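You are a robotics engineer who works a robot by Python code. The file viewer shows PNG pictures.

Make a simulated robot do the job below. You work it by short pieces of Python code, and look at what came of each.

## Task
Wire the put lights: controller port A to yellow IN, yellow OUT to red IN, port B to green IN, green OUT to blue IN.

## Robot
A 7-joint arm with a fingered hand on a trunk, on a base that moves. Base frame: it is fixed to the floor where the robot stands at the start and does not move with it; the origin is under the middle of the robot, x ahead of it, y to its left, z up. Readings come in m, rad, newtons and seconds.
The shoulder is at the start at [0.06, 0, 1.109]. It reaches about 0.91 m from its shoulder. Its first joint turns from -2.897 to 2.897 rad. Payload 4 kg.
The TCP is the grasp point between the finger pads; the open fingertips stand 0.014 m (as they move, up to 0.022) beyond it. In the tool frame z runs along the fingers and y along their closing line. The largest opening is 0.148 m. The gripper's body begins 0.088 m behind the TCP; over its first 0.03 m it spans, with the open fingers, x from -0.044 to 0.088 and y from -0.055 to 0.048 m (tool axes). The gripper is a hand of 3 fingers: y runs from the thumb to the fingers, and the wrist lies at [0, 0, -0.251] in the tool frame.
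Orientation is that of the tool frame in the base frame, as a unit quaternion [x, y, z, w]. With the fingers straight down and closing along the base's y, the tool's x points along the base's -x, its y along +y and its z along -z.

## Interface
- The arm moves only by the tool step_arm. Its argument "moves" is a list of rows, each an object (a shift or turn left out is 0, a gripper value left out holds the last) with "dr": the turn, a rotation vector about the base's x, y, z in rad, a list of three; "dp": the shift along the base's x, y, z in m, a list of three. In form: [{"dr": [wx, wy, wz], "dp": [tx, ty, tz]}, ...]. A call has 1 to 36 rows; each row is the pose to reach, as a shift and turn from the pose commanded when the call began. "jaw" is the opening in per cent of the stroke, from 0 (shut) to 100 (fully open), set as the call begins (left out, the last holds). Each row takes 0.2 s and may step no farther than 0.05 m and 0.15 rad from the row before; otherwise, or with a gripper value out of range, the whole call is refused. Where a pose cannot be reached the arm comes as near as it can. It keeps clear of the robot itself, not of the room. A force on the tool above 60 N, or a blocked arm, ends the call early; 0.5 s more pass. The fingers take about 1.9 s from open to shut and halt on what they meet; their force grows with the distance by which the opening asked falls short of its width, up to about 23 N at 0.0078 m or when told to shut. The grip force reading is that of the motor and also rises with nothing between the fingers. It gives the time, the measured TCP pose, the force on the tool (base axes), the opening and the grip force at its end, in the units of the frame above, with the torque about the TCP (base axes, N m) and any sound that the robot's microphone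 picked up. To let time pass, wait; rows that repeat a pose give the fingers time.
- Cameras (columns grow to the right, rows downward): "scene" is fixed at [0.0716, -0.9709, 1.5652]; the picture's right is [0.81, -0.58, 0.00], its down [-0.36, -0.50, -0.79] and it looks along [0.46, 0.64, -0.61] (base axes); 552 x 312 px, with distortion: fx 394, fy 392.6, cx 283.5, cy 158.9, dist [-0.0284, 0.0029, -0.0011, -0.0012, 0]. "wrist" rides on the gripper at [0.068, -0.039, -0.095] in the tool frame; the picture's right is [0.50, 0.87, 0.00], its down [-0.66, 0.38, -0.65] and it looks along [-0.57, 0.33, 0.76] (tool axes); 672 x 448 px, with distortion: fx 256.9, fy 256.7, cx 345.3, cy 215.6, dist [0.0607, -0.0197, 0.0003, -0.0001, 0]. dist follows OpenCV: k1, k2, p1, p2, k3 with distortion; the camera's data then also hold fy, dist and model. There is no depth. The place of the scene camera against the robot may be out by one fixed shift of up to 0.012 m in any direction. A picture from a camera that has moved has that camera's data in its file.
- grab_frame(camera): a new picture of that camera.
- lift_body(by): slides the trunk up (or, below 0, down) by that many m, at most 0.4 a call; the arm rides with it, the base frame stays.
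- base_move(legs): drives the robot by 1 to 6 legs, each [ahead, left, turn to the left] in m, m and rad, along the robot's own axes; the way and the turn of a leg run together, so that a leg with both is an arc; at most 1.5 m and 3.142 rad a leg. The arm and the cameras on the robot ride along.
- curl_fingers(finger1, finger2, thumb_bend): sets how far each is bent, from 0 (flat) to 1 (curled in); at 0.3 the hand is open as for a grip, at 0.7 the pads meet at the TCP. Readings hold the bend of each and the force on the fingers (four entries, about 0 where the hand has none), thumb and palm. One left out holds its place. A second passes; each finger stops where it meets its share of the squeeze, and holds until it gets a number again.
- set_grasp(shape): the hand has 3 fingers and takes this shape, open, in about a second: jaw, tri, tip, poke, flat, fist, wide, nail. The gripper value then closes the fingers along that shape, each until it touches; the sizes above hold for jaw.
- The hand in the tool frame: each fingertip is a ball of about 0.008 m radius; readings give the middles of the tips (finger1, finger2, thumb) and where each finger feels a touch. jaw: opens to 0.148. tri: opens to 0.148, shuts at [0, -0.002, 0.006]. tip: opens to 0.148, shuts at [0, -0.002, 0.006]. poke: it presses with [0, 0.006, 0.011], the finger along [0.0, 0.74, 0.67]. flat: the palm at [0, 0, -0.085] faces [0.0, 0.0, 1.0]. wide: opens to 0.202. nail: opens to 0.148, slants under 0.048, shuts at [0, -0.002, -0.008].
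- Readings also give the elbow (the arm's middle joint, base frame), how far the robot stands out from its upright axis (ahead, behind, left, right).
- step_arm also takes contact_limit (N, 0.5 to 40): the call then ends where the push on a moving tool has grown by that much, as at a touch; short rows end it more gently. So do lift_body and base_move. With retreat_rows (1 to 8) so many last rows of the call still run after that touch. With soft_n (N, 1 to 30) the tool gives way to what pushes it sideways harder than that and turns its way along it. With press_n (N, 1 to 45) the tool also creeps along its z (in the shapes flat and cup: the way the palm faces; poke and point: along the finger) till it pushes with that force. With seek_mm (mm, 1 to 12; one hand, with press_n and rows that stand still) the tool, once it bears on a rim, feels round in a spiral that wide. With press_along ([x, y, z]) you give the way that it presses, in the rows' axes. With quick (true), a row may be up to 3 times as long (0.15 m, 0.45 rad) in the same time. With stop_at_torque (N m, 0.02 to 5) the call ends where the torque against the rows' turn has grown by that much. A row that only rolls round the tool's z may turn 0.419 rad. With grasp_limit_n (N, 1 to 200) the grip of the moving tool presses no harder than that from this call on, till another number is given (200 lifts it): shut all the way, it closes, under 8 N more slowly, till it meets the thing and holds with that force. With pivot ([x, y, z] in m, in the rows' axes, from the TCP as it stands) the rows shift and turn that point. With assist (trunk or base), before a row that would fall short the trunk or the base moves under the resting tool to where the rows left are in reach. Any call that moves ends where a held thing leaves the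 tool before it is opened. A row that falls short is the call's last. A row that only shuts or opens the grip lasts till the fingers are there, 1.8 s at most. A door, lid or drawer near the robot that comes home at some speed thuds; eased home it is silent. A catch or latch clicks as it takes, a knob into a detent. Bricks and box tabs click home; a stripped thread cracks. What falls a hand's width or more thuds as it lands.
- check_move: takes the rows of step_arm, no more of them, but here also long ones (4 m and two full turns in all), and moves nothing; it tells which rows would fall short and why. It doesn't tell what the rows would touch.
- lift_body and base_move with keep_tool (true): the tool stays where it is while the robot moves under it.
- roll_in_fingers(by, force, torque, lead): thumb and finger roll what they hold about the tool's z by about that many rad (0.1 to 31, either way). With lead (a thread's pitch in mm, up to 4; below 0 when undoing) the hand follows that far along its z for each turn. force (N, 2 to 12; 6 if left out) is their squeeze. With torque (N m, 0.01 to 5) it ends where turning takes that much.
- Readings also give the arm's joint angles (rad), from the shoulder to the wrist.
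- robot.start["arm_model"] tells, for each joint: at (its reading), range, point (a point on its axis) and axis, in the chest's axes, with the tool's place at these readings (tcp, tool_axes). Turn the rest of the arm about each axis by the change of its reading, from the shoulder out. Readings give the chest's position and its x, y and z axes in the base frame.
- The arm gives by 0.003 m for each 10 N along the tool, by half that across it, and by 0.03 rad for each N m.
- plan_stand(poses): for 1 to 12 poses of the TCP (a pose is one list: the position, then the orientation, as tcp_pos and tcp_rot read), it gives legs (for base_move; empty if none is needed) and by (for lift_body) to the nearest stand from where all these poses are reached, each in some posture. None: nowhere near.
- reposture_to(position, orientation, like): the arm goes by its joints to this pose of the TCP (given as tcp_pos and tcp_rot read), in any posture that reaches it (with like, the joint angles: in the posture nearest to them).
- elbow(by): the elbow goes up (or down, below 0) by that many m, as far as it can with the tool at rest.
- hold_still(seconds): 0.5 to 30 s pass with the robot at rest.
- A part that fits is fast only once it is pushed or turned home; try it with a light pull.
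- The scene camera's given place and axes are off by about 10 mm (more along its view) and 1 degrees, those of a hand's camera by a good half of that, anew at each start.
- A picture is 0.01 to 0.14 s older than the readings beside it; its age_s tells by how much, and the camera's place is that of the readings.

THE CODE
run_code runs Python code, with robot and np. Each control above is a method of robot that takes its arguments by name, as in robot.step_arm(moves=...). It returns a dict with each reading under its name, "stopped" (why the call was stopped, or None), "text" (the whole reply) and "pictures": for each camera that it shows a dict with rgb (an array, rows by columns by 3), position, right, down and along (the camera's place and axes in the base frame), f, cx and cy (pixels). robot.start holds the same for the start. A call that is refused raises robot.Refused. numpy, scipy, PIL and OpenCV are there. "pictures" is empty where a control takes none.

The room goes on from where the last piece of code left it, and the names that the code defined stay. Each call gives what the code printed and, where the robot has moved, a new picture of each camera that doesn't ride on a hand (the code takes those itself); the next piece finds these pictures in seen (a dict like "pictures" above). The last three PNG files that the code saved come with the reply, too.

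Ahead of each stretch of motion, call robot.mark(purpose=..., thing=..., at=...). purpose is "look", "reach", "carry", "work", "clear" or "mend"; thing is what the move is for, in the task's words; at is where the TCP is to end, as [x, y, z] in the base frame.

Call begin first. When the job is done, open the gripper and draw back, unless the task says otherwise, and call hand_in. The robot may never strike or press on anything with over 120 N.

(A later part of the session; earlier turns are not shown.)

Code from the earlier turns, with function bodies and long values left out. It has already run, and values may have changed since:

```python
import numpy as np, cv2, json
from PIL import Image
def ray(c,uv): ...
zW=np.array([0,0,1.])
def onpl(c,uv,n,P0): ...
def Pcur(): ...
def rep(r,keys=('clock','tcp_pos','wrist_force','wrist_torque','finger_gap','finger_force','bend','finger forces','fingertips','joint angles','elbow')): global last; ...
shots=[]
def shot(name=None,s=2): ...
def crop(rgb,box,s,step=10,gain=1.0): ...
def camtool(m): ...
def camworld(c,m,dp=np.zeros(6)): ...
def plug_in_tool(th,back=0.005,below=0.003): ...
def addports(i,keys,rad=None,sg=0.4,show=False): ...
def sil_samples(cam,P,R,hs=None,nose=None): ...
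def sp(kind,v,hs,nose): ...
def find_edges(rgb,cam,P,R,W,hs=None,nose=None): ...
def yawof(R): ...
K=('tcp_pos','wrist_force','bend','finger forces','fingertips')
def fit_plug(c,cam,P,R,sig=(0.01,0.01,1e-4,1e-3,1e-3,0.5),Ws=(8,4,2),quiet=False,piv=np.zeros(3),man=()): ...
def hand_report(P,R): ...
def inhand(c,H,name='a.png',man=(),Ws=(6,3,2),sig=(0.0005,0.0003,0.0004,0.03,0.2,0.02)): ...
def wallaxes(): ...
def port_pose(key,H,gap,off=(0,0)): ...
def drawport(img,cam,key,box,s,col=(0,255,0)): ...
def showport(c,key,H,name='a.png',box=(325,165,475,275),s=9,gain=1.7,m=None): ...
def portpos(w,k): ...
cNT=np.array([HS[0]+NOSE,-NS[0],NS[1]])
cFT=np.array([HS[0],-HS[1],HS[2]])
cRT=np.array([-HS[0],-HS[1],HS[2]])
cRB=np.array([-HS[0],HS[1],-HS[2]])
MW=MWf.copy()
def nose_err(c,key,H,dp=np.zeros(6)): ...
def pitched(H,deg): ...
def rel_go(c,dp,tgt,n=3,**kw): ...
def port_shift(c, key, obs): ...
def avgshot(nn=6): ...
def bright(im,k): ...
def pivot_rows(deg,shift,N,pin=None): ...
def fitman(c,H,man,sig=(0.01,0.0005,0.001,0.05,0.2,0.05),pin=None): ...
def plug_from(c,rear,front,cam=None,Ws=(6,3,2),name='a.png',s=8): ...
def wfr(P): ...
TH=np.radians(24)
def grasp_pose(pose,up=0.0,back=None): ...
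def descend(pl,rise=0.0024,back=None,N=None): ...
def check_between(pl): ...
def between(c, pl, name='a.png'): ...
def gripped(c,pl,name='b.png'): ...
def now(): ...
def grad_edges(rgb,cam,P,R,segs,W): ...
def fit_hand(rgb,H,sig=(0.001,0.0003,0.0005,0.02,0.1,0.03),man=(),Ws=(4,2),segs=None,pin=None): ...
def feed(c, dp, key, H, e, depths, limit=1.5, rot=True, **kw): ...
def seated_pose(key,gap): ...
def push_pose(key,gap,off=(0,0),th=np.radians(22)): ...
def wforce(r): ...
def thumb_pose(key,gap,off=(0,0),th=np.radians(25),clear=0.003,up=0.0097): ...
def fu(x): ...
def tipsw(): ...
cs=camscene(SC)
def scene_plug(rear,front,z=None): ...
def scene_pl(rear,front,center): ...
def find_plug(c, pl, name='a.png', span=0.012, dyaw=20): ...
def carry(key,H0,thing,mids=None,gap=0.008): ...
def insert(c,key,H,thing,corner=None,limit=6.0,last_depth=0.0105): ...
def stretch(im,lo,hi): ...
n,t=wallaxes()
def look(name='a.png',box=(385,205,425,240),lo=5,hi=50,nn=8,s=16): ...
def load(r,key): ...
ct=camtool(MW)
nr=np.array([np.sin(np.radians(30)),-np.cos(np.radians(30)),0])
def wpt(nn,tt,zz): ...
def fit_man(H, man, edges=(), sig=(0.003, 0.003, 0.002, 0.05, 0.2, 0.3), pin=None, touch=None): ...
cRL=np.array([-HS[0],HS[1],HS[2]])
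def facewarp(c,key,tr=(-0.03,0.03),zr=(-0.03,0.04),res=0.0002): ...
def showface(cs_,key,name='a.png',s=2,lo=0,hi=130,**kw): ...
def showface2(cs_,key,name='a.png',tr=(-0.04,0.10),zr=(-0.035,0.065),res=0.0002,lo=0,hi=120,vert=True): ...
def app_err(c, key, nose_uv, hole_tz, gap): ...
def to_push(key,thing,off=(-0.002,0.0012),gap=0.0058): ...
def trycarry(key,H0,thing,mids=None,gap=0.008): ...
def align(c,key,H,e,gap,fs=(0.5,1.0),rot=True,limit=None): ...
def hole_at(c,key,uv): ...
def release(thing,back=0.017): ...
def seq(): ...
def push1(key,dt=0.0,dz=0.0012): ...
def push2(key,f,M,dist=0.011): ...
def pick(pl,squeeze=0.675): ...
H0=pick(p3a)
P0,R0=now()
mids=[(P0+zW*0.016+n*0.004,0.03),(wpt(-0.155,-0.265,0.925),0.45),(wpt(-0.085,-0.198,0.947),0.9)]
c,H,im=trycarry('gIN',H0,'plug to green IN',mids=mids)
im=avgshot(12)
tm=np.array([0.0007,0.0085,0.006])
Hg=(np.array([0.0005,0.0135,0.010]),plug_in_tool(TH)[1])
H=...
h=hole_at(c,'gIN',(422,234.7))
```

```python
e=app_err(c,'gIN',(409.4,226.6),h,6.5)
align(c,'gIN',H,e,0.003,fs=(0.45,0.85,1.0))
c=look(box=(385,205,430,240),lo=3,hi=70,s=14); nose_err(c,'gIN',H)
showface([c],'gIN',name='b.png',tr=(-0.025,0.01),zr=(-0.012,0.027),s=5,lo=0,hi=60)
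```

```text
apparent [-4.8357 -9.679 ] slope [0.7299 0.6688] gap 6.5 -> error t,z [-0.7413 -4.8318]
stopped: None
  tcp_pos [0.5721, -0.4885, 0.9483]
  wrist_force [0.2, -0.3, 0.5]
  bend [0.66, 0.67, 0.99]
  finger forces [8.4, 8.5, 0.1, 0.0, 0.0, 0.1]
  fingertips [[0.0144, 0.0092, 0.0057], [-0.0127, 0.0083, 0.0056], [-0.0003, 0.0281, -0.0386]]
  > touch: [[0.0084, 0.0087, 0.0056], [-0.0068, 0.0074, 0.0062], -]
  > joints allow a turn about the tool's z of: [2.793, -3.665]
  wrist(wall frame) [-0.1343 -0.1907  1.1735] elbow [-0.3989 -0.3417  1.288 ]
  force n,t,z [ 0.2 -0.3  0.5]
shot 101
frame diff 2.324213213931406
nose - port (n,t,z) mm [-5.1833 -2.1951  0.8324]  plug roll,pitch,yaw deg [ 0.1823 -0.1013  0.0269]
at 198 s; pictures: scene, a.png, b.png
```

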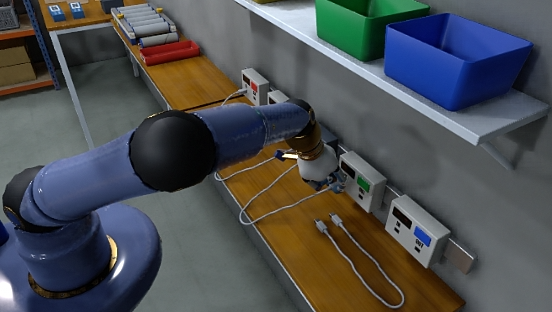

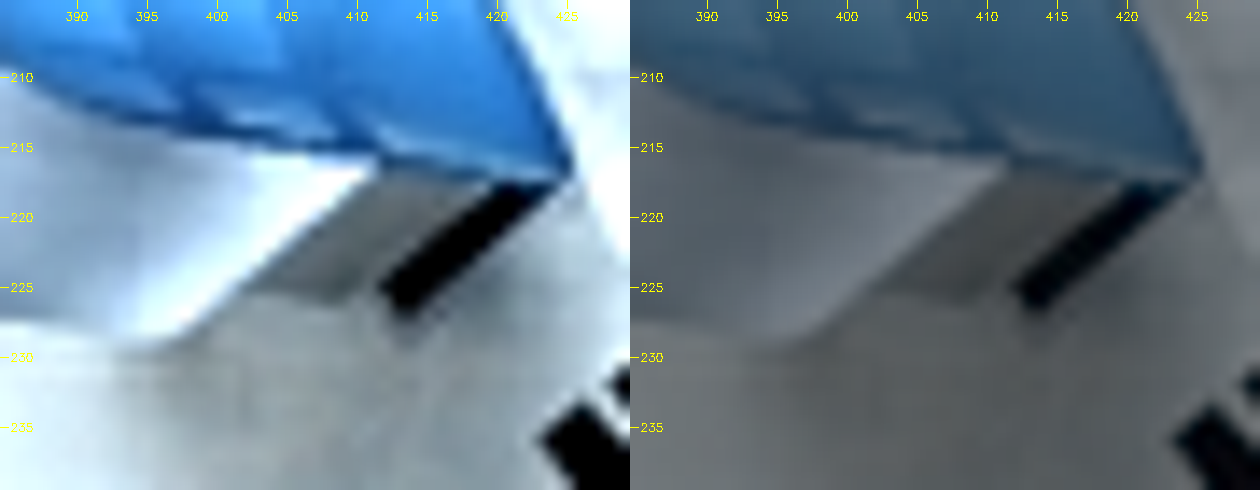

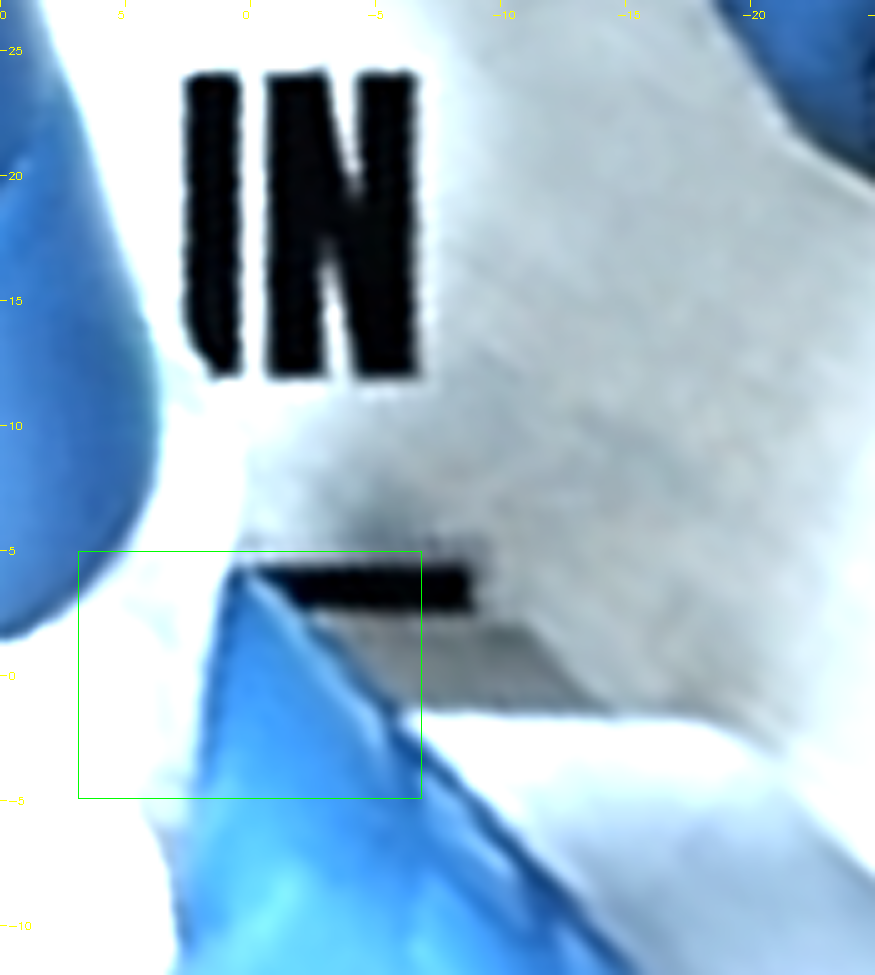

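```python
def edge_z(c,key,tt,z0,W=0.003):
    a=facewarp(c,key,(tt-0.002,tt+0.002),(z0-W,z0+W),0.00005).mean((1,2)); g=np.abs(np.gradient(cv2.GaussianBlur(a[:,None],(0,0),5)[:,0])); i=np.argmax(g[8:-8])+8; return (z0+W-i*0.00005)*1000
def scale_of(c,key,t1=-0.005,t2=0.027):
    a,b=edge_z(c,key,t1,0.0295),edge_z(c,key,t2,-0.0265); print('display foot %.2f  module foot %.2f  -> %.2f'%(a,b,a-b)); return a-b
for i,k in ((58,'yIN'),(80,'rIN'),(81,'rIN'),(82,'rIN'),(100,'gIN'),(101,'gIN')): print(i,end=' '); scale_of(shots[i],k)
showface2([shots[100],shots[101]],'gIN',tr=(-0.10,0.04))
```

```text
58 display foot 30.25  module foot -25.35  -> 55.60
80 display foot 29.00  module foot -26.85  -> 55.85
81 display foot 29.85  module foot -26.20  -> 56.05
82 display foot 29.95  module foot -26.05  -> 56.00
100 display foot 29.30  module foot -26.20  -> 55.50
101 display foot 29.55  module foot -25.50  -> 55.05
at 198 s; pictures: a.png
```

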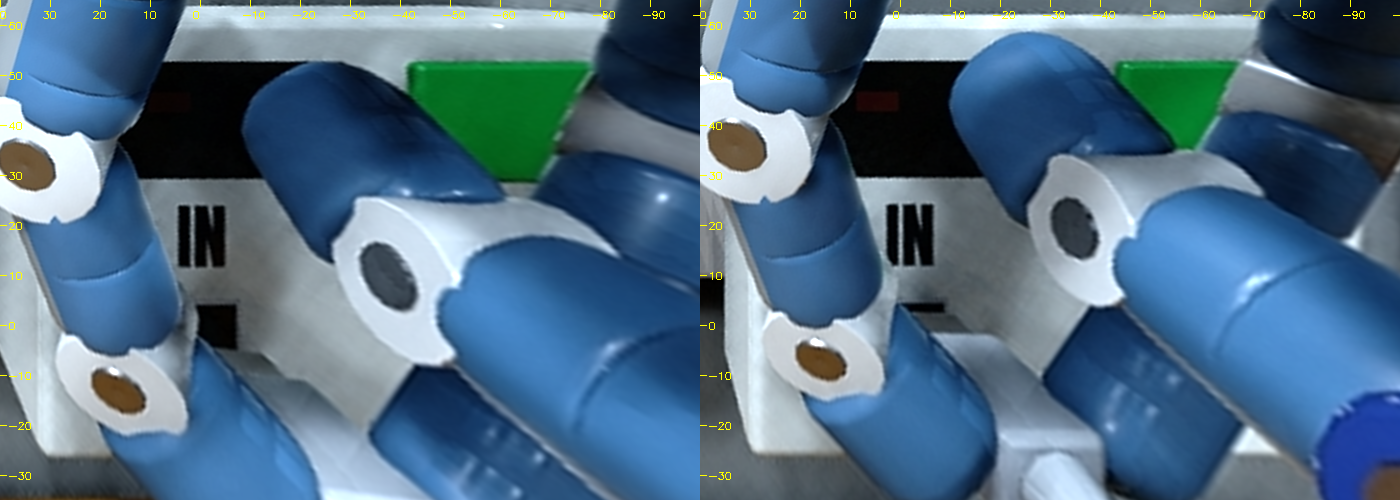

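```python
robot.mark(purpose='work',thing='plug into green IN',at=(Pcur()+n*0.0105).tolist())
b=-t*0.0003-zW*0.0011
r=rep(robot.step_arm(moves=[{'dp':(b+n*0.0032).tolist()}],contact_limit=2.5),K); wforce(r)
c=look(box=(385,205,430,240),lo=3,hi=70,s=14); nose_err(c,'gIN',H); scale_of(c,'gIN')
showface([c],'gIN',name='b.png',tr=(-0.025,0.01),zr=(-0.012,0.027),s=5,lo=0,hi=60)
```

```text
stopped: None
  tcp_pos [0.5752, -0.4898, 0.9481]
  wrist_force [0.4, 1.0, -0.1]
  bend [0.66, 0.67, 1.0]
  finger forces [8.5, 8.3, 0.0, 0.0, 0.1, 0.0]
  fingertips [[0.0144, 0.0092, 0.0057], [-0.0127, 0.0083, 0.0056], [-0.0003, 0.0281, -0.0386]]
  > touch: [[0.0084, 0.008, 0.0058], [-0.007, 0.0081, 0.0061], -]
  > joints allow a turn about the tool's z of: [2.793, -3.665]
  wrist(wall frame) [-0.1306 -0.1908  1.1728] elbow [-0.3962 -0.3413  1.2859]
  force n,t,z [ 0.3  1.  -0.1]
shot 102
frame diff 3.5487727643140587
nose - port (n,t,z) mm [-1.7168 -1.9073 -1.128 ]  plug roll,pitch,yaw deg [0.2756 0.0211 0.0406]
display foot 29.35  module foot -25.70  -> 55.05
at 199 s; pictures: scene, a.png, b.png
```

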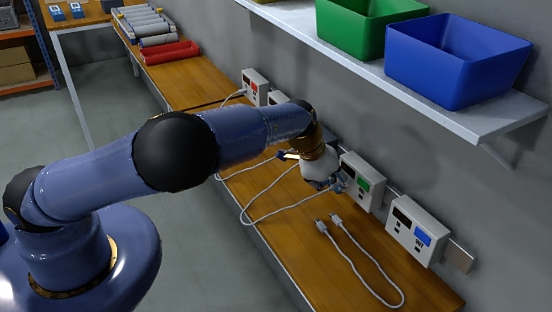

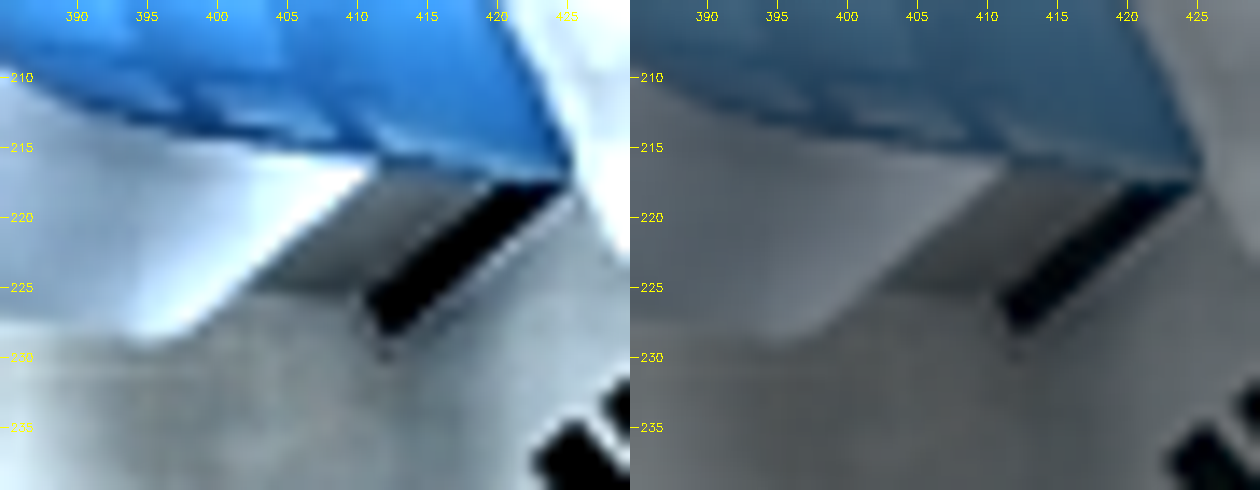

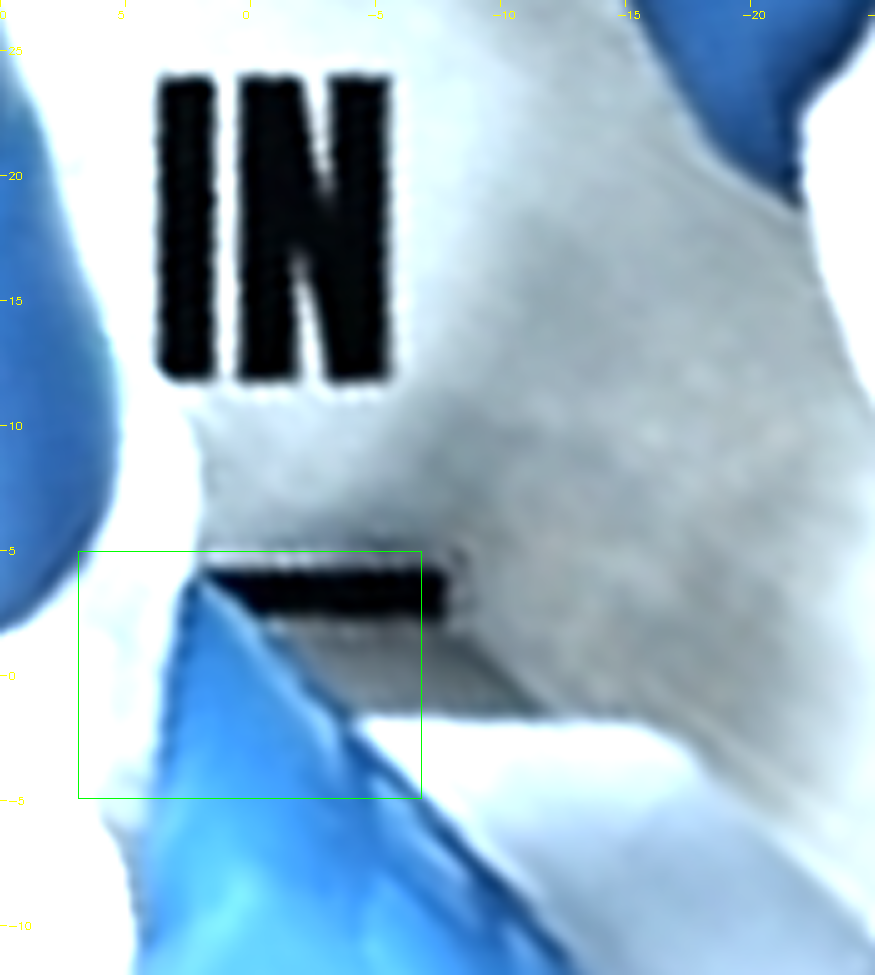

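```python
b=-t*0.0002+zW*0.0006
rows=[{'dp':(b+n*d).tolist()} for d in (0.0005,0.002,0.0035,0.005,0.006)]
r=rep(robot.step_arm(moves=rows,contact_limit=2.8),K); wforce(r)
c=look(box=(385,205,430,240),lo=3,hi=60,s=14); nose_err(c,'gIN',H)
showface([c],'gIN',name='b.png',tr=(-0.025,0.01),zr=(-0.012,0.027),s=5,lo=0,hi=60)
```

```text
stopped: stopped in row 5: the force on the tool changed by as much as was asked; the commanded pose now lies on the row's line, as far along as the tool got
  tcp_pos [0.5782, -0.4896, 0.9466]
  wrist_force [-1.1, 1.1, 0.5]
  bend [0.66, 0.67, 1.0]
  finger forces [9.0, 8.6, 0.1, 0.0, 0.0, 0.0]
  fingertips [[0.0145, 0.0088, 0.005], [-0.0124, 0.0066, 0.0051], [-0.0003, 0.0281, -0.0386]]
  > touch: [[0.0083, 0.0088, 0.0043], [-0.0064, 0.0071, 0.0051], -]
  > joints allow a turn about the tool's z of: [2.793, -3.665]
  > stopped in row 5: the force on the tool changed by as much as was asked; the commanded pose now lies on the row's line, as far along as the tool got
  wrist(wall frame) [-0.1272 -0.1905  1.1733] elbow [-0.3939 -0.3403  1.2845]
  force n,t,z [-1.2  1.   0.5]
shot 103
frame diff 3.2615980637046484
nose - port (n,t,z) mm [ 3.0032 -1.0809  0.3163]  plug roll,pitch,yaw deg [ 0.2404 -0.1689  0.1588]
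at 201 s; pictures: scene, a.png, b.png
```

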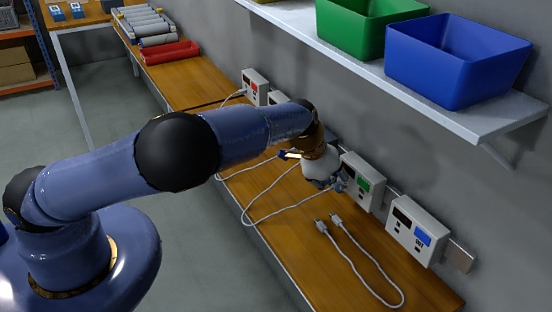

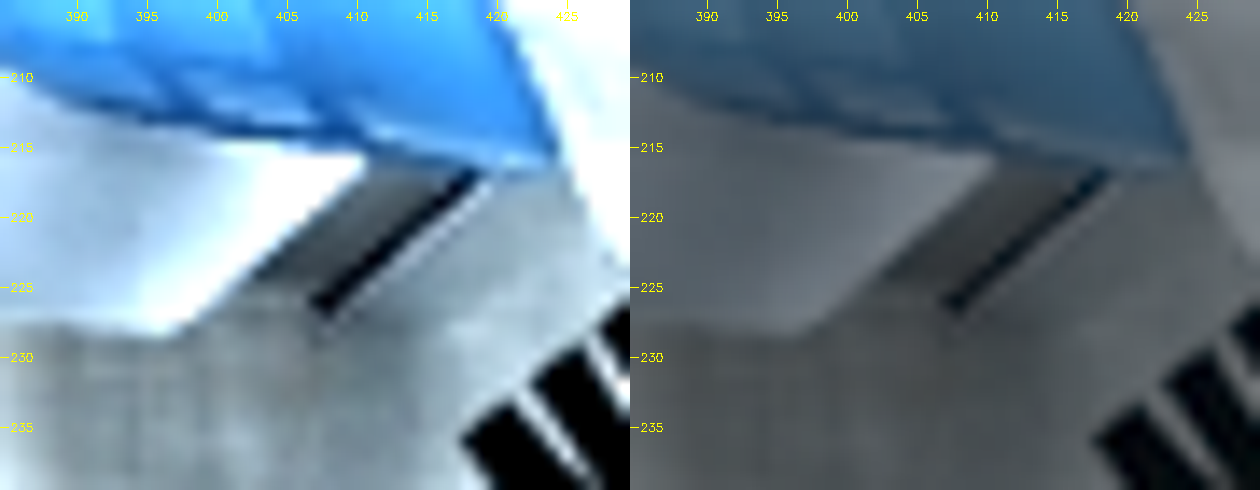

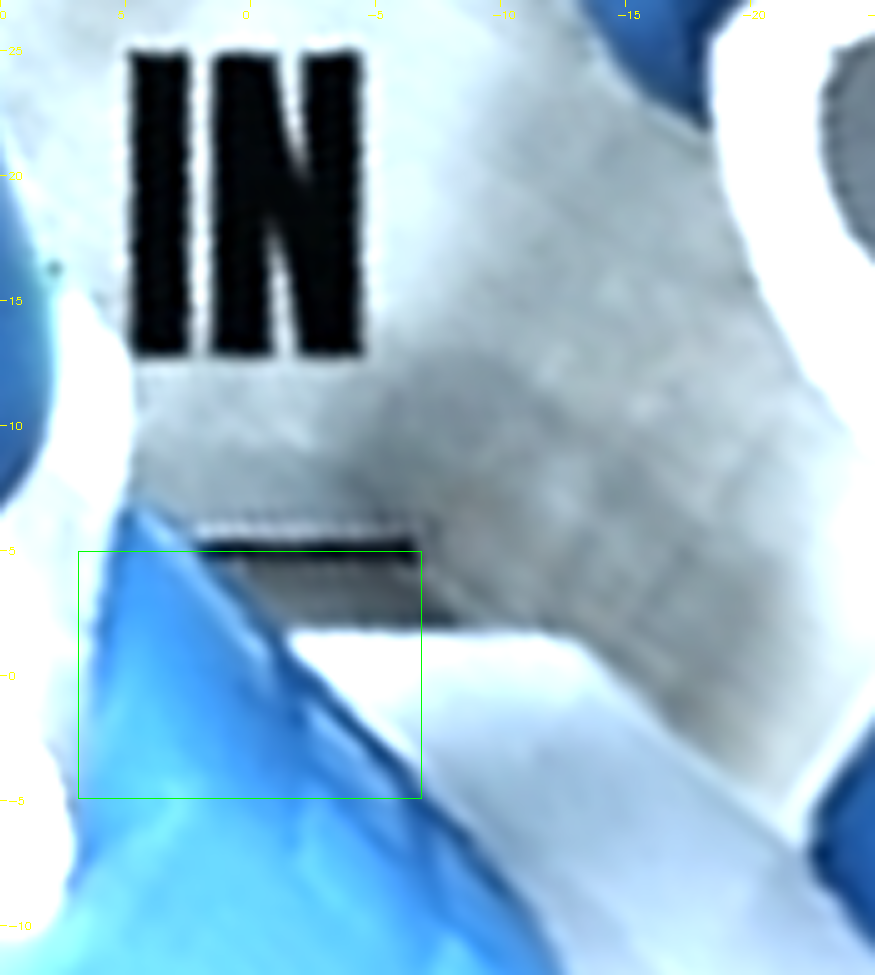

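```python
rows=[{'dp':(n*d+zW*0.0004).tolist()} for d in (0.002,0.004,0.006,0.0075)]
r=rep(robot.step_arm(moves=rows,contact_limit=5.2),K); wforce(r); tipsw()
c=look(box=(380,205,425,240),lo=3,hi=60,s=14)
```

```text
stopped: None
  tcp_pos [0.5835, -0.4891, 0.947]
  wrist_force [-5.7, 0.5, 0.9]
  bend [0.66, 0.68, 1.0]
  finger forces [9.1, 8.6, 0.1, 0.0, 0.1, 0.0]
  fingertips [[0.0139, 0.0067, 0.0046], [-0.0119, 0.0062, 0.0047], [-0.0003, 0.0281, -0.0386]]
  > touch: [[0.0082, 0.007, 0.005], [-0.0069, 0.0055, 0.0046], -]
  > joints allow a turn about the tool's z of: [2.793, -3.665]
  wrist(wall frame) [-0.1211 -0.1916  1.1761] elbow [-0.3904 -0.3394  1.2837]
  force n,t,z [-5.7 -0.   0.9]
tips mid [-0.0263 -0.1809  0.0011]
shot 104
frame diff 5.994969928075397
at 202 s; pictures: scene, a.png
```

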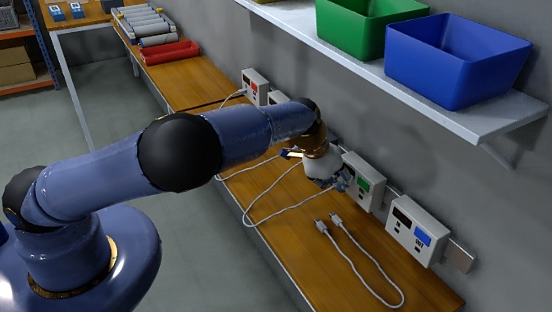

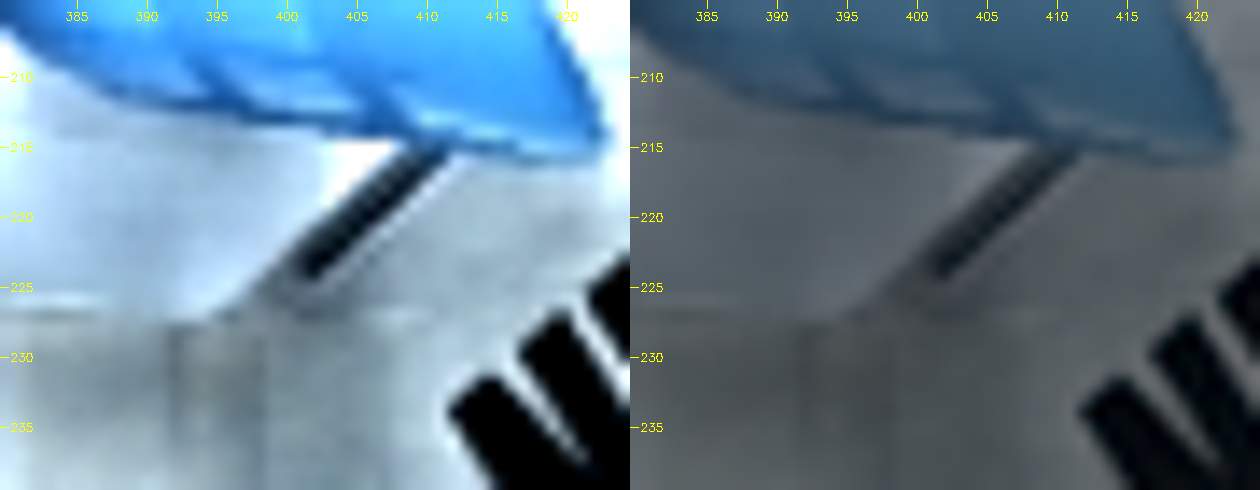

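```python
c=to_push('gIN','push plug home in green IN',off=(-0.0018,0.0006),gap=0.0058)
print(wfr(Pcur()))
```

```text
stopped: None
  tcp_pos [0.5851, -0.4895, 0.9476]
  wrist_force [0.0, 0.5, -0.3]
  bend [0.62, 0.62, 1.0]
  finger forces [0.1, 0.1, 0.0, 0.1, 0.0, 0.0]
  fingertips [[0.0204, 0.0122, 0.0066], [-0.0204, 0.0102, 0.0055], [0.0, 0.0283, -0.0383]]
  > mean force: [-1.2, 0.17, 0.07]
  wrist(wall frame) [-0.12   -0.192   1.1736] elbow [-0.389  -0.3402  1.2814]
stopped: None
  clock 204.0
  tcp_pos [0.567, -0.4902, 0.9485]
  wrist_force [-0.4, 1.0, -0.1]
  wrist_torque [0.01, 0.0, -0.02]
  finger forces [0.0, 0.0, 0.1, 0.1, 0.0, 0.0]
  fingertips [[0.0204, 0.0122, 0.0066], [-0.0204, 0.0102, 0.0055], [-0.0003, 0.0279, -0.0396]]
  joint angles [-2.004, -0.909, -1.943, 1.983, -1.607, 0.653, 1.052]
  > joints allow a turn about the tool's z of: [1.92, -4.014]
  wrist(wall frame) [-0.1659 -0.1866  1.1587] elbow [-0.4128 -0.3382  1.3071]
  rows 3 off by mm [ 0.1517 -2.8003  0.8622] deg [-0.4355  0.2223  0.1541]
  force n,t,z [-0.5  1.  -0.1]
shot 105
frame diff 0.8851453993055556
[-0.0503 -0.1848  0.9485]
at 204 s; pictures: scene, a.png
```

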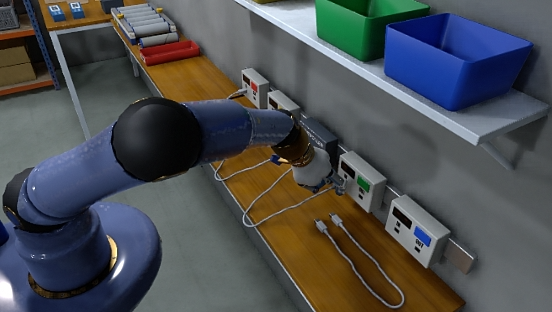

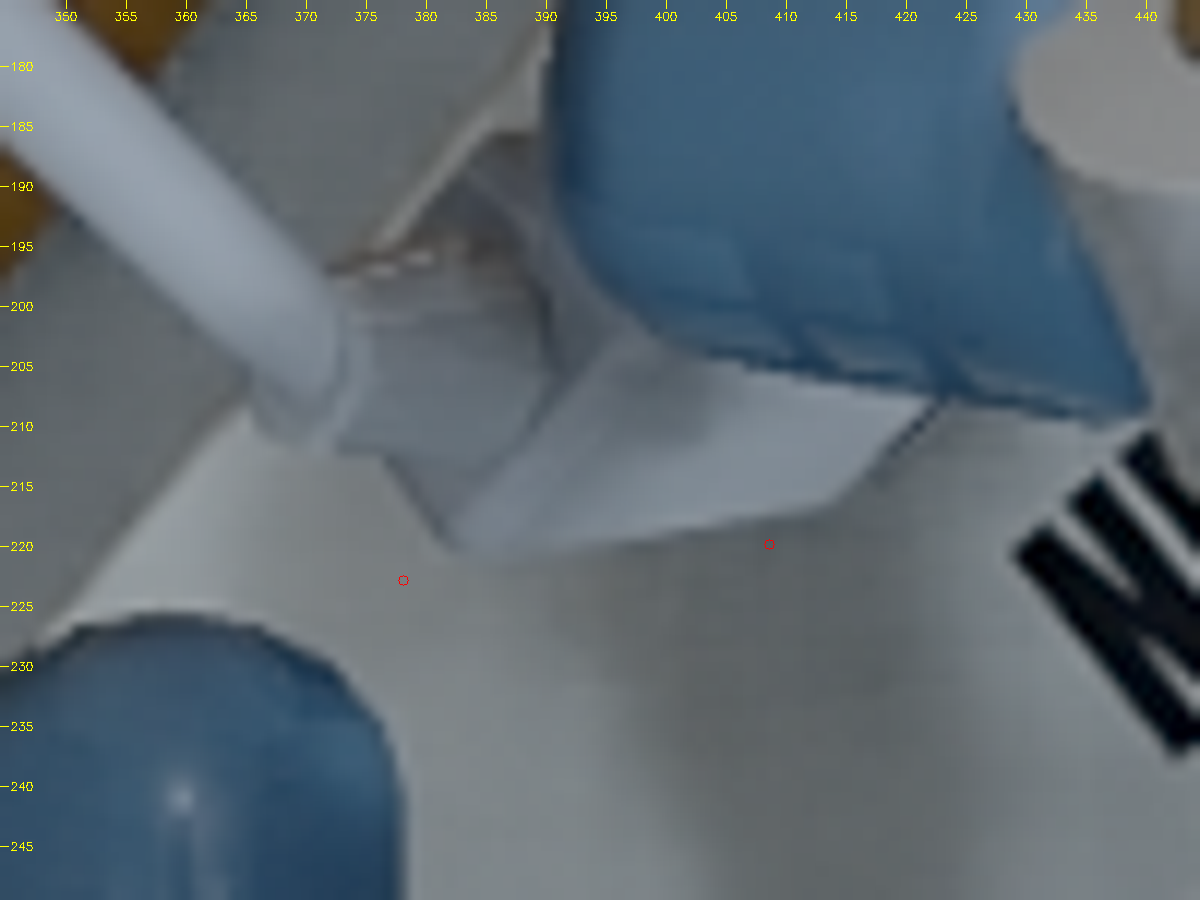

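```python
r=rep(robot.step_arm(moves=[{'dp':(t*0.0022+n*0.001).tolist()}]),K)
r,f,M=push1('gIN',dz=0.0008)
if 'snap' not in r['text'] and 8<-f[0]<19 and abs(f[1])<3 and abs(f[2])<4: r=push2('gIN',f,M)
c=shot(); Image.fromarray(crop(c['rgb'],np.array((320,150,470,270)),7,gain=1.7)).save('a.png')
```

```text
stopped: None
  tcp_pos [0.5683, -0.4875, 0.9475]
  wrist_force [0.0, 0.3, 0.2]
  bend [0.62, 0.62, 1.0]
  finger forces [0.1, 0.0, 0.1, 0.0, 0.0, 0.0]
  fingertips [[0.0204, 0.0122, 0.0066], [-0.0204, 0.0102, 0.0055], [0.0006, 0.0281, -0.0382]]
  > joints allow a turn about the tool's z of: [1.92, -4.014]
  wrist(wall frame) [-0.1641 -0.1848  1.1592] elbow [-0.4111 -0.3372  1.3066]
stopped: None
  tcp_pos [0.5686, -0.487, 0.9472]
  wrist_force [2.8, 0.5, 0.1]
  bend [0.69, 0.69, 1.0]
  finger forces [7.0, 7.2, 0.0, 0.0, 0.0, 0.1]
  fingertips [[0.0093, 0.0032, 0.0075], [-0.0092, 0.0032, 0.0074], [0.0004, 0.0282, -0.0397]]
  > mean force: [0.9, 0.02, 0.11]
  > touch: [[0.004, 0.0033, 0.0087], [-0.0035, 0.0044, 0.0083], -]
  wrist(wall frame) [-0.1643 -0.1848  1.1586] elbow [-0.4109 -0.3373  1.3066]
  force n,t,z [0.9 0.1 0.1]
tips mid [-0.0413 -0.1817 -0.0013]
stopped: None
  tcp_pos [0.5767, -0.4877, 0.9482]
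  wrist_force [-11.3, 2.5, 0.5]
  bend [0.71, 0.7, 1.0]
  finger forces [13.1, 11.6, 0.0, 0.0, 0.1, 0.0]
  fingertips [[0.009, -0.0004, 0.0055], [-0.0094, 0.0001, 0.0054], [0.0005, 0.0271, -0.0419]]
  > mean force: [-10.52, 0.89, -0.33]
  > touch: [[0.0051, 0.0007, 0.0083], [-0.0052, 0.0012, 0.0074], -]
  > joints allow a turn about the tool's z of: [1.92, -4.014]
  wrist(wall frame) [-0.156  -0.1829  1.1616] elbow [-0.4064 -0.3352  1.3031]
  force n,t,z [-10.6  -0.1  -0.3]
  moment on the tool about the nose: about t -0.001, about z -0.025  torque [-0.01, 0.06, -0.01]
tips mid [-0.0379 -0.1817 -0.0004]
stopped: None
  tcp_pos [0.5851, -0.4882, 0.9512]
  wrist_force [-19.1, 2.3, 2.2]
  bend [0.71, 0.71, 1.0]
  finger forces [12.2, 12.4, 0.0, 0.0, 0.0, 0.1]
  fingertips [[0.0105, -0.0054, 0.0042], [-0.0088, -0.0052, 0.0041], [0.0005, 0.0271, -0.0419]]
  > mean force: [-18.64, 2.24, 1.64]
  > touch: [[0.0061, -0.0016, 0.0078], [-0.0047, -0.0022, 0.0092], -]
  > joints allow a turn about the tool's z of: [1.92, -4.014]
  > heard: snap
  wrist(wall frame) [-0.1473 -0.1836  1.163 ] elbow [-0.4017 -0.3346  1.2988]
  force n,t,z [-18.8   0.5   1.6]
  moment on the tool about the nose: about t 0.059, about z -0.025  torque [0.04, 0.13, 0.02]
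tips mid [-0.034  -0.1803  0.0006]
shot 106
at 209 s; pictures: scene, a.png
```

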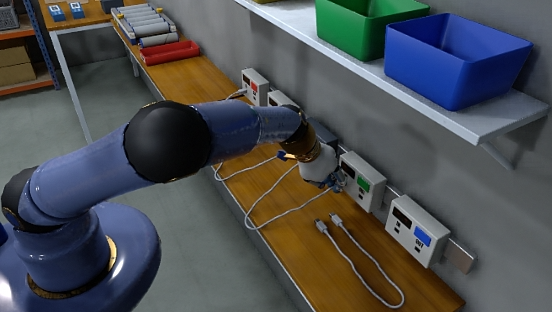

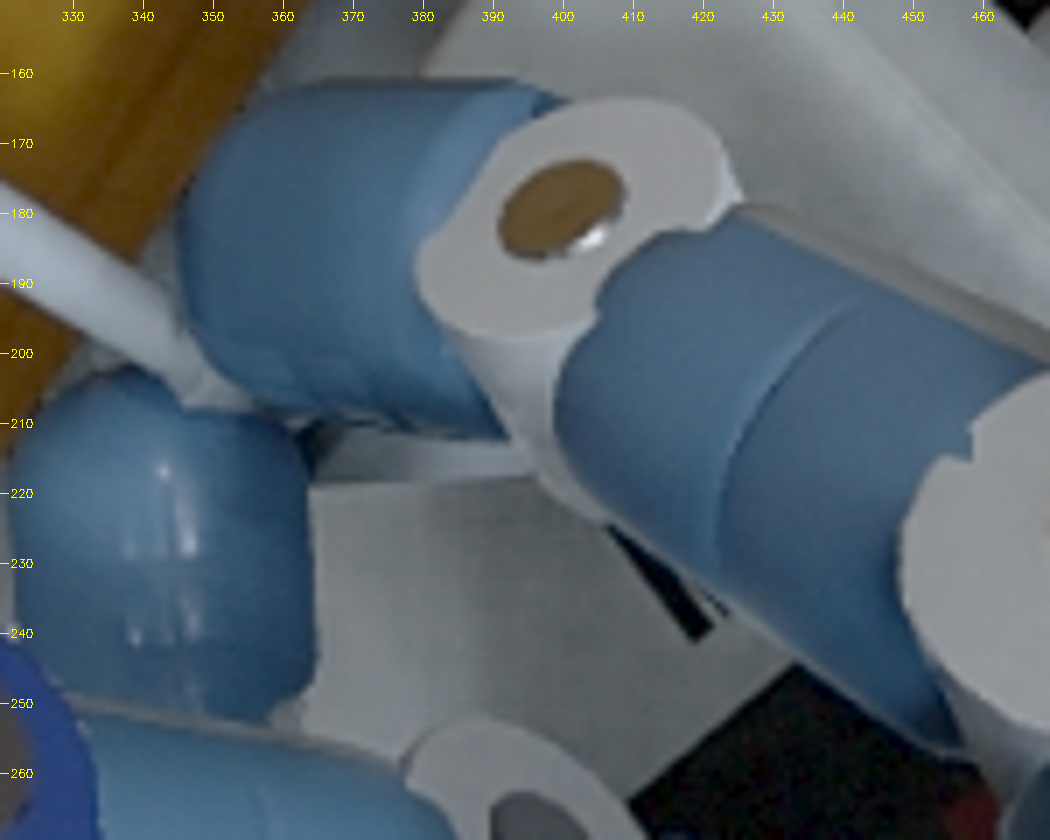

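```python
c=release('plug in green IN',back=0.018)
sc=seen['scene']['rgb']; Image.fromarray(crop(sc,np.array((285,160,445,312)),7,step=10,gain=1.3)).save('a.png')
```

```text
stopped: None
  tcp_pos [0.5732, -0.4869, 0.9474]
  wrist_force [-3.4, 2.5, -1.1]
  bend [0.69, 0.68, 1.0]
  finger forces [9.3, 5.8, 0.0, 0.0, 0.0, 0.0]
  fingertips [[0.0076, 0.0058, 0.0072], [-0.0095, 0.0066, 0.0056], [-0.0001, 0.0278, -0.0409]]
  > touch: [[0.0041, 0.0073, 0.0094], [-0.0048, 0.007, 0.0089], -]
  > joints allow a turn about the tool's z of: [1.92, -4.014]
  wrist(wall frame) [-0.1619 -0.1846  1.1578] elbow [-0.4097 -0.3376  1.3031]
  force n,t,z [-3.6  2.2 -1.1]
stopped: None
  tcp_pos [0.5739, -0.4884, 0.9464]
  wrist_force [-0.7, 0.1, 0.6]
  bend [0.6, 0.61, 1.0]
  finger forces [0.1, 0.0, 0.1, 0.0, 0.0, 0.0]
  fingertips [[0.0221, 0.0131, 0.0067], [-0.0208, 0.0126, 0.0058], [-0.0001, 0.0278, -0.0409]]
  > mean force: [-1.32, 0.87, -0.34]
  wrist(wall frame) [-0.1618 -0.1856  1.1572] elbow [-0.4096 -0.3381  1.303 ]
shot 107
frame diff 0.8056363821570295
at 211 s; pictures: scene, w.png, b.png, a.png
```

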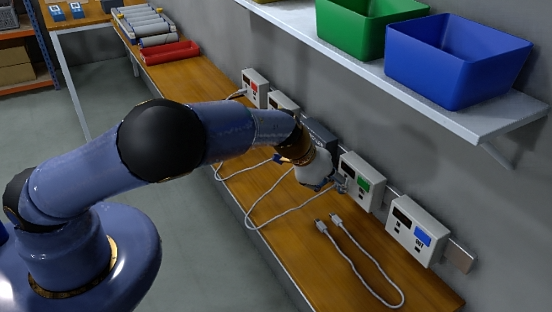

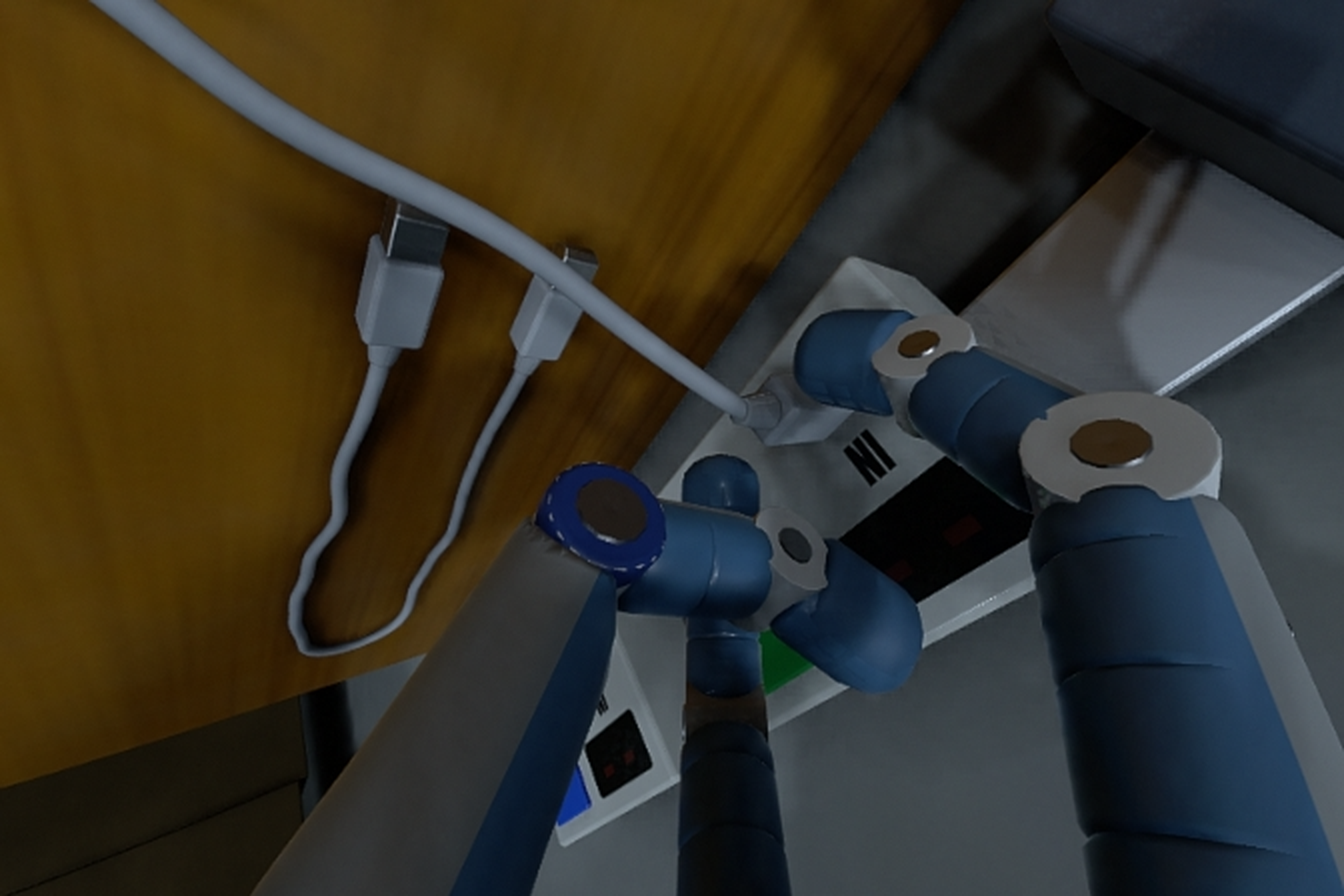

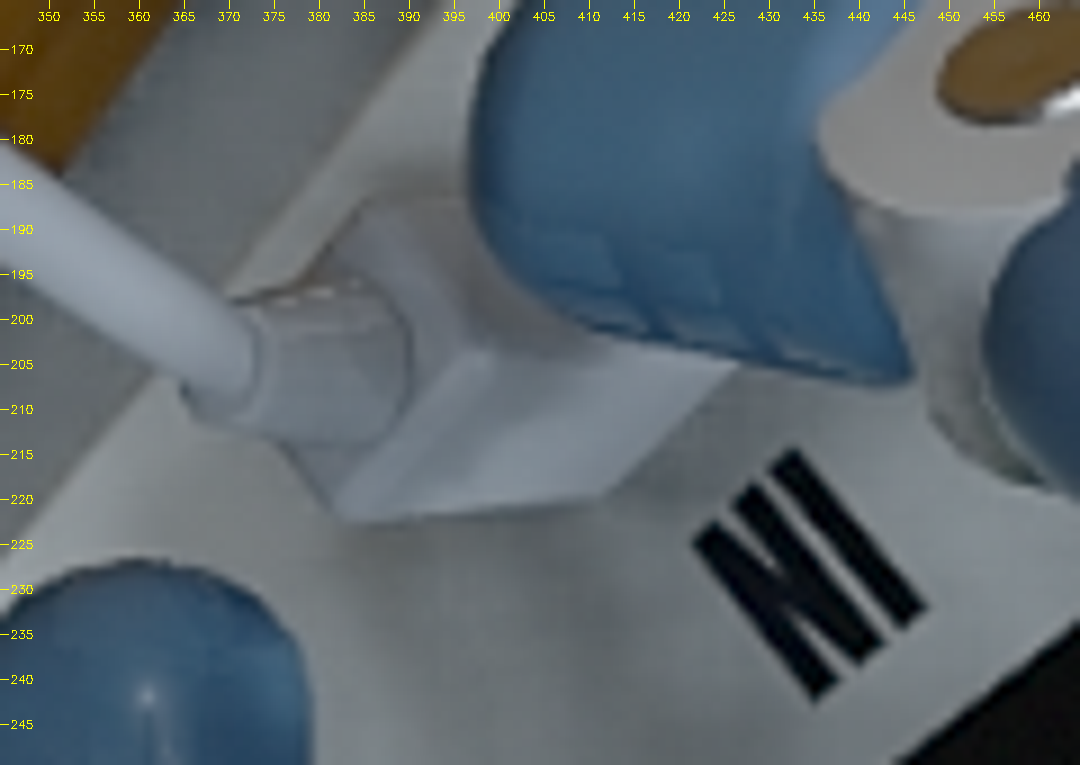

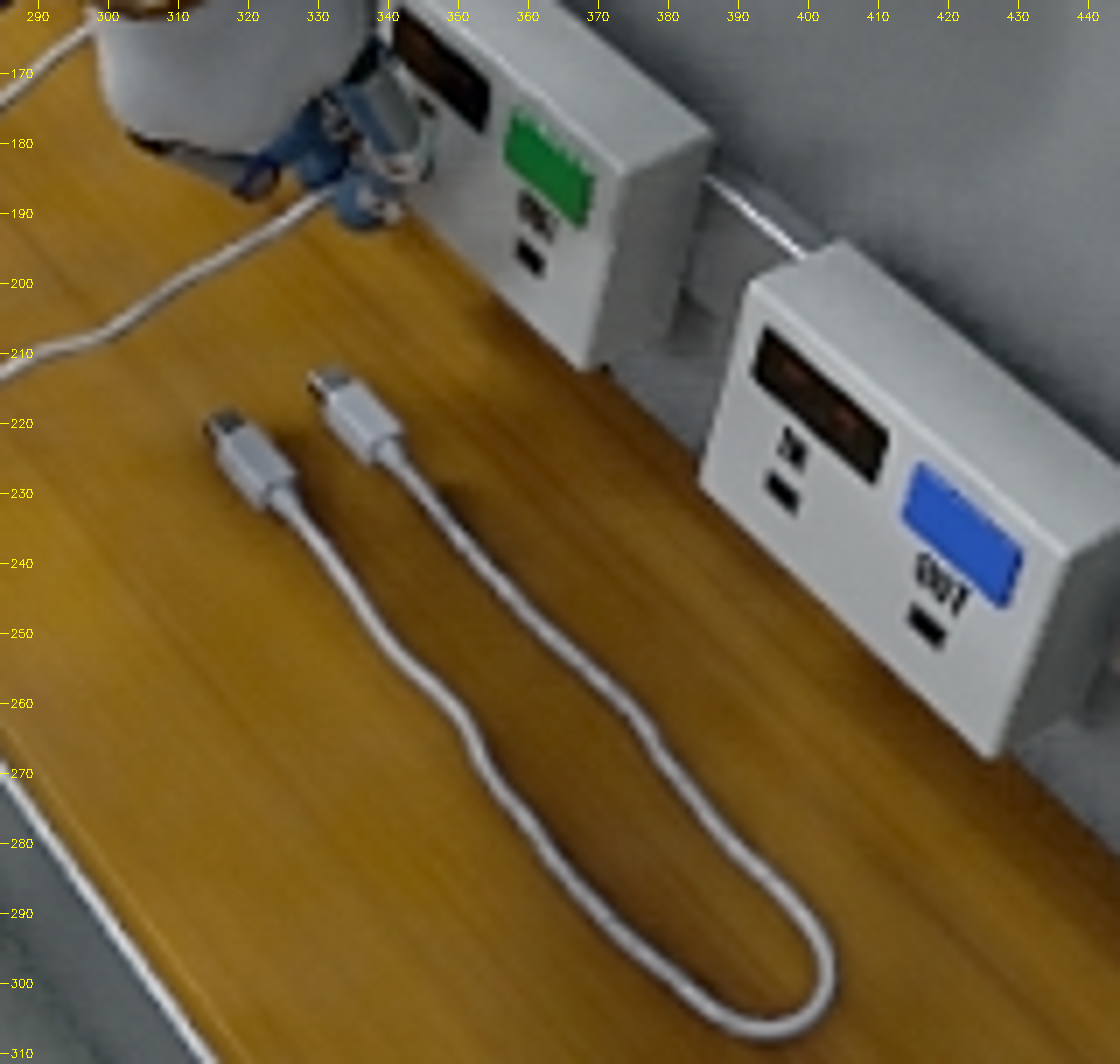

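```python
c=shots[107]; cw=camworld(c,MW)
p4a=plug_from(c,(194,166),(207,133),name='a.png',s=6); p4b=plug_from(c,(270,175),(283,148),name='b.png',s=6)
W=np.array([(740,410),(650,345),(540,262),(430,197),(330,150),(230,95),(110,5)])/2
S=np.array([(335,185.5),(331,188),(320,195),(310,200.3),(300,207),(290,210),(285,213),(270,218)],float); S=np.vstack([np.linspace(S[i],S[i+1],20) for i in range(len(S)-1)])
cord=[]
for uv in W:
    d1=ray(cw,uv); d1=np.ravel(d1); best=(9,None)
    for s_ in S:
        d2=np.ravel(ray(cs,s_)); A_=np.c_[d1,-d2]; x,*_=np.linalg.lstsq(A_,cs['position']-cw['position'],rcond=None); p=cw['position']+d1*x[0]; dist=np.linalg.norm(p-cs['position']-d2*x[1])
        if dist<best[0]: best=(dist,p)
    print(uv,np.round(wfr(best[1]),4),round(best[0],4)); cord.append(best[1])
ct=camtool(MW)
for nm,uv in (('thumb PIP',(305.5,254.5)),('thumb DIP',(397.5,272.5))): print(nm,onpl(ct,uv,np.array([1.,0,0]),np.array([0.009,0,0])))
for uv in ((556,221.5),(510,230),(611,222),(560,196),(459,171.5),(436,178),(487,168)): p=onpl(ct,uv,nr,nr*0.009)-nr*0.009; print(uv,p,np.hypot(p[0],p[1]))
```

```text
edges 38 rms px 0.54 shift mm [-2.5441 -0.9837  0.0534] turn deg [0.0111 0.0031 4.0223]
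plug [ 0.5288 -0.5194  0.8682  1.4315] yaw 82.01816207692107 wall frame [-0.0855 -0.2176  0.8682]
edges 34 rms px 0.25 shift mm [-2.1887 -0.7828  0.0156] turn deg [ 0.0007 -0.0007 -0.4817]
plug [ 0.5727 -0.5254  0.8681  1.4399] yaw 82.50073437841333 wall frame [-0.0412 -0.2193  0.8681]
Traceback (most recent call last):
  File "code164", line 9, in <module>
    d2=np.ravel(ray(cs,s_)); A_=np.c_[d1,-d2]; x,*_=np.linalg.lstsq(A_,cs['position']-cw['position'],rcond=None); p=cw['position']+d1*x[0]; dist=np.linalg.norm(p-cs['position']-d2*x[1])
                                                    ~~~~~~~~~~~~~~~^^^^^^^^^^^^^^^^^^^^^^^^^^^^^^^^^^^^^^^^^^^^^
numpy.linalg.LinAlgError: Incompatible dimensions
at 211 s; pictures: a.png, b.png
```

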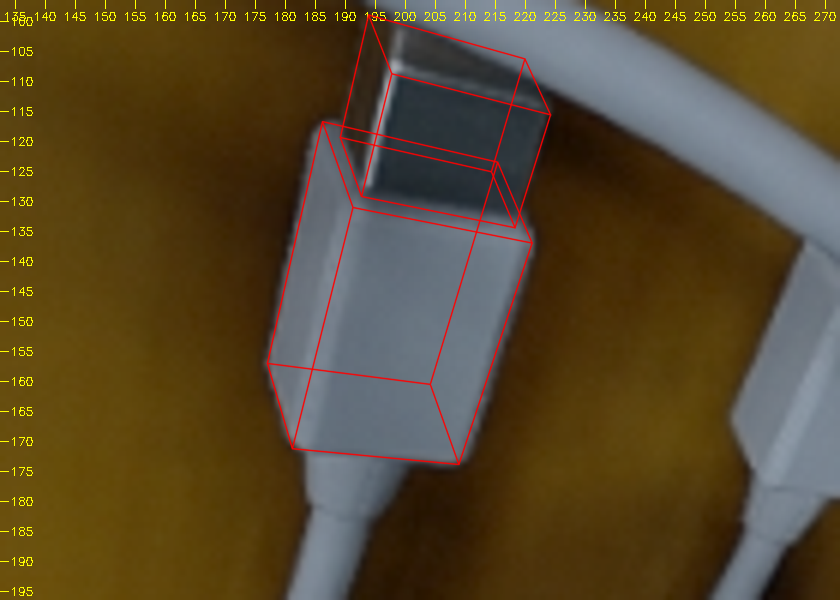

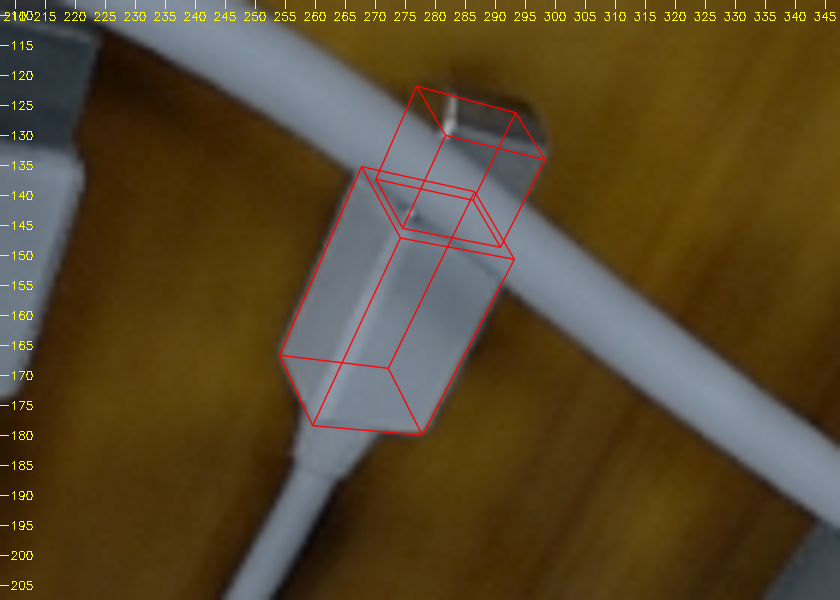

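```python
cord=[]
for uv in W:
    o1,d1=ray(cw,uv); best=(9,None)
    for s_ in S:
        o2,d2=ray(cs,s_); A_=np.c_[d1,-d2]; x,*_=np.linalg.lstsq(A_,o2-o1,rcond=None); p=o1+d1*x[0]; dist=np.linalg.norm(p-o2-d2*x[1])
        if dist<best[0]: best=(dist,p)
    print(uv,np.round(wfr(best[1]),4),round(best[0],4)); cord.append(best[1])
ct=camtool(MW)
for nm,uv in (('thumb PIP',(305.5,254.5)),('thumb DIP',(397.5,272.5))): print(nm,onpl(ct,uv,np.array([1.,0,0]),np.array([0.009,0,0])))
for uv in ((556,221.5),(510,230),(611,222),(560,196),(459,171.5),(436,178),(487,168)): p=onpl(ct,uv,nr,nr*0.009)-nr*0.009; print(uv,p,np.hypot(p[0],p[1]))
```

```text
[370. 205.] [-0.0345 -0.1806  0.945 ] 0.0001
[325.  172.5] [-0.0572 -0.175   0.931 ] 0.0
[270. 131.] [-0.0797 -0.1684  0.9182] 0.0002
[215.   98.5] [-0.097  -0.1655  0.9104] 0.0001
[165.  75.] [-0.1095 -0.1648  0.9054] 0.0003
[115.   47.5] [-0.1202 -0.1628  0.902 ] 0.0001
[55.   2.5] [-0.1307 -0.158   0.8982] 0.0002
thumb PIP [ 0.009  -0.0254 -0.0416]
thumb DIP [ 0.009   0.0068 -0.0358]
(556, 221.5) [ 0.0454  0.0262 -0.0432] 0.05243359172489578
(510, 230) [ 0.0379  0.0219 -0.0415] 0.04381983726247261
(611, 222) [ 0.0517  0.0299 -0.0473] 0.05974193452768299
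(560, 196) [ 0.0491  0.0284 -0.0365] 0.05671732651357025
(459, 171.5) [ 0.0356  0.0205 -0.0125] 0.0410950940767608
(436, 178) [ 0.0293  0.0169 -0.0108] 0.03388273905822977
(487, 168) [ 0.0418  0.0241 -0.0164] 0.04825252287975098
at 211 s; pictures: none, as the robot has not moved
```

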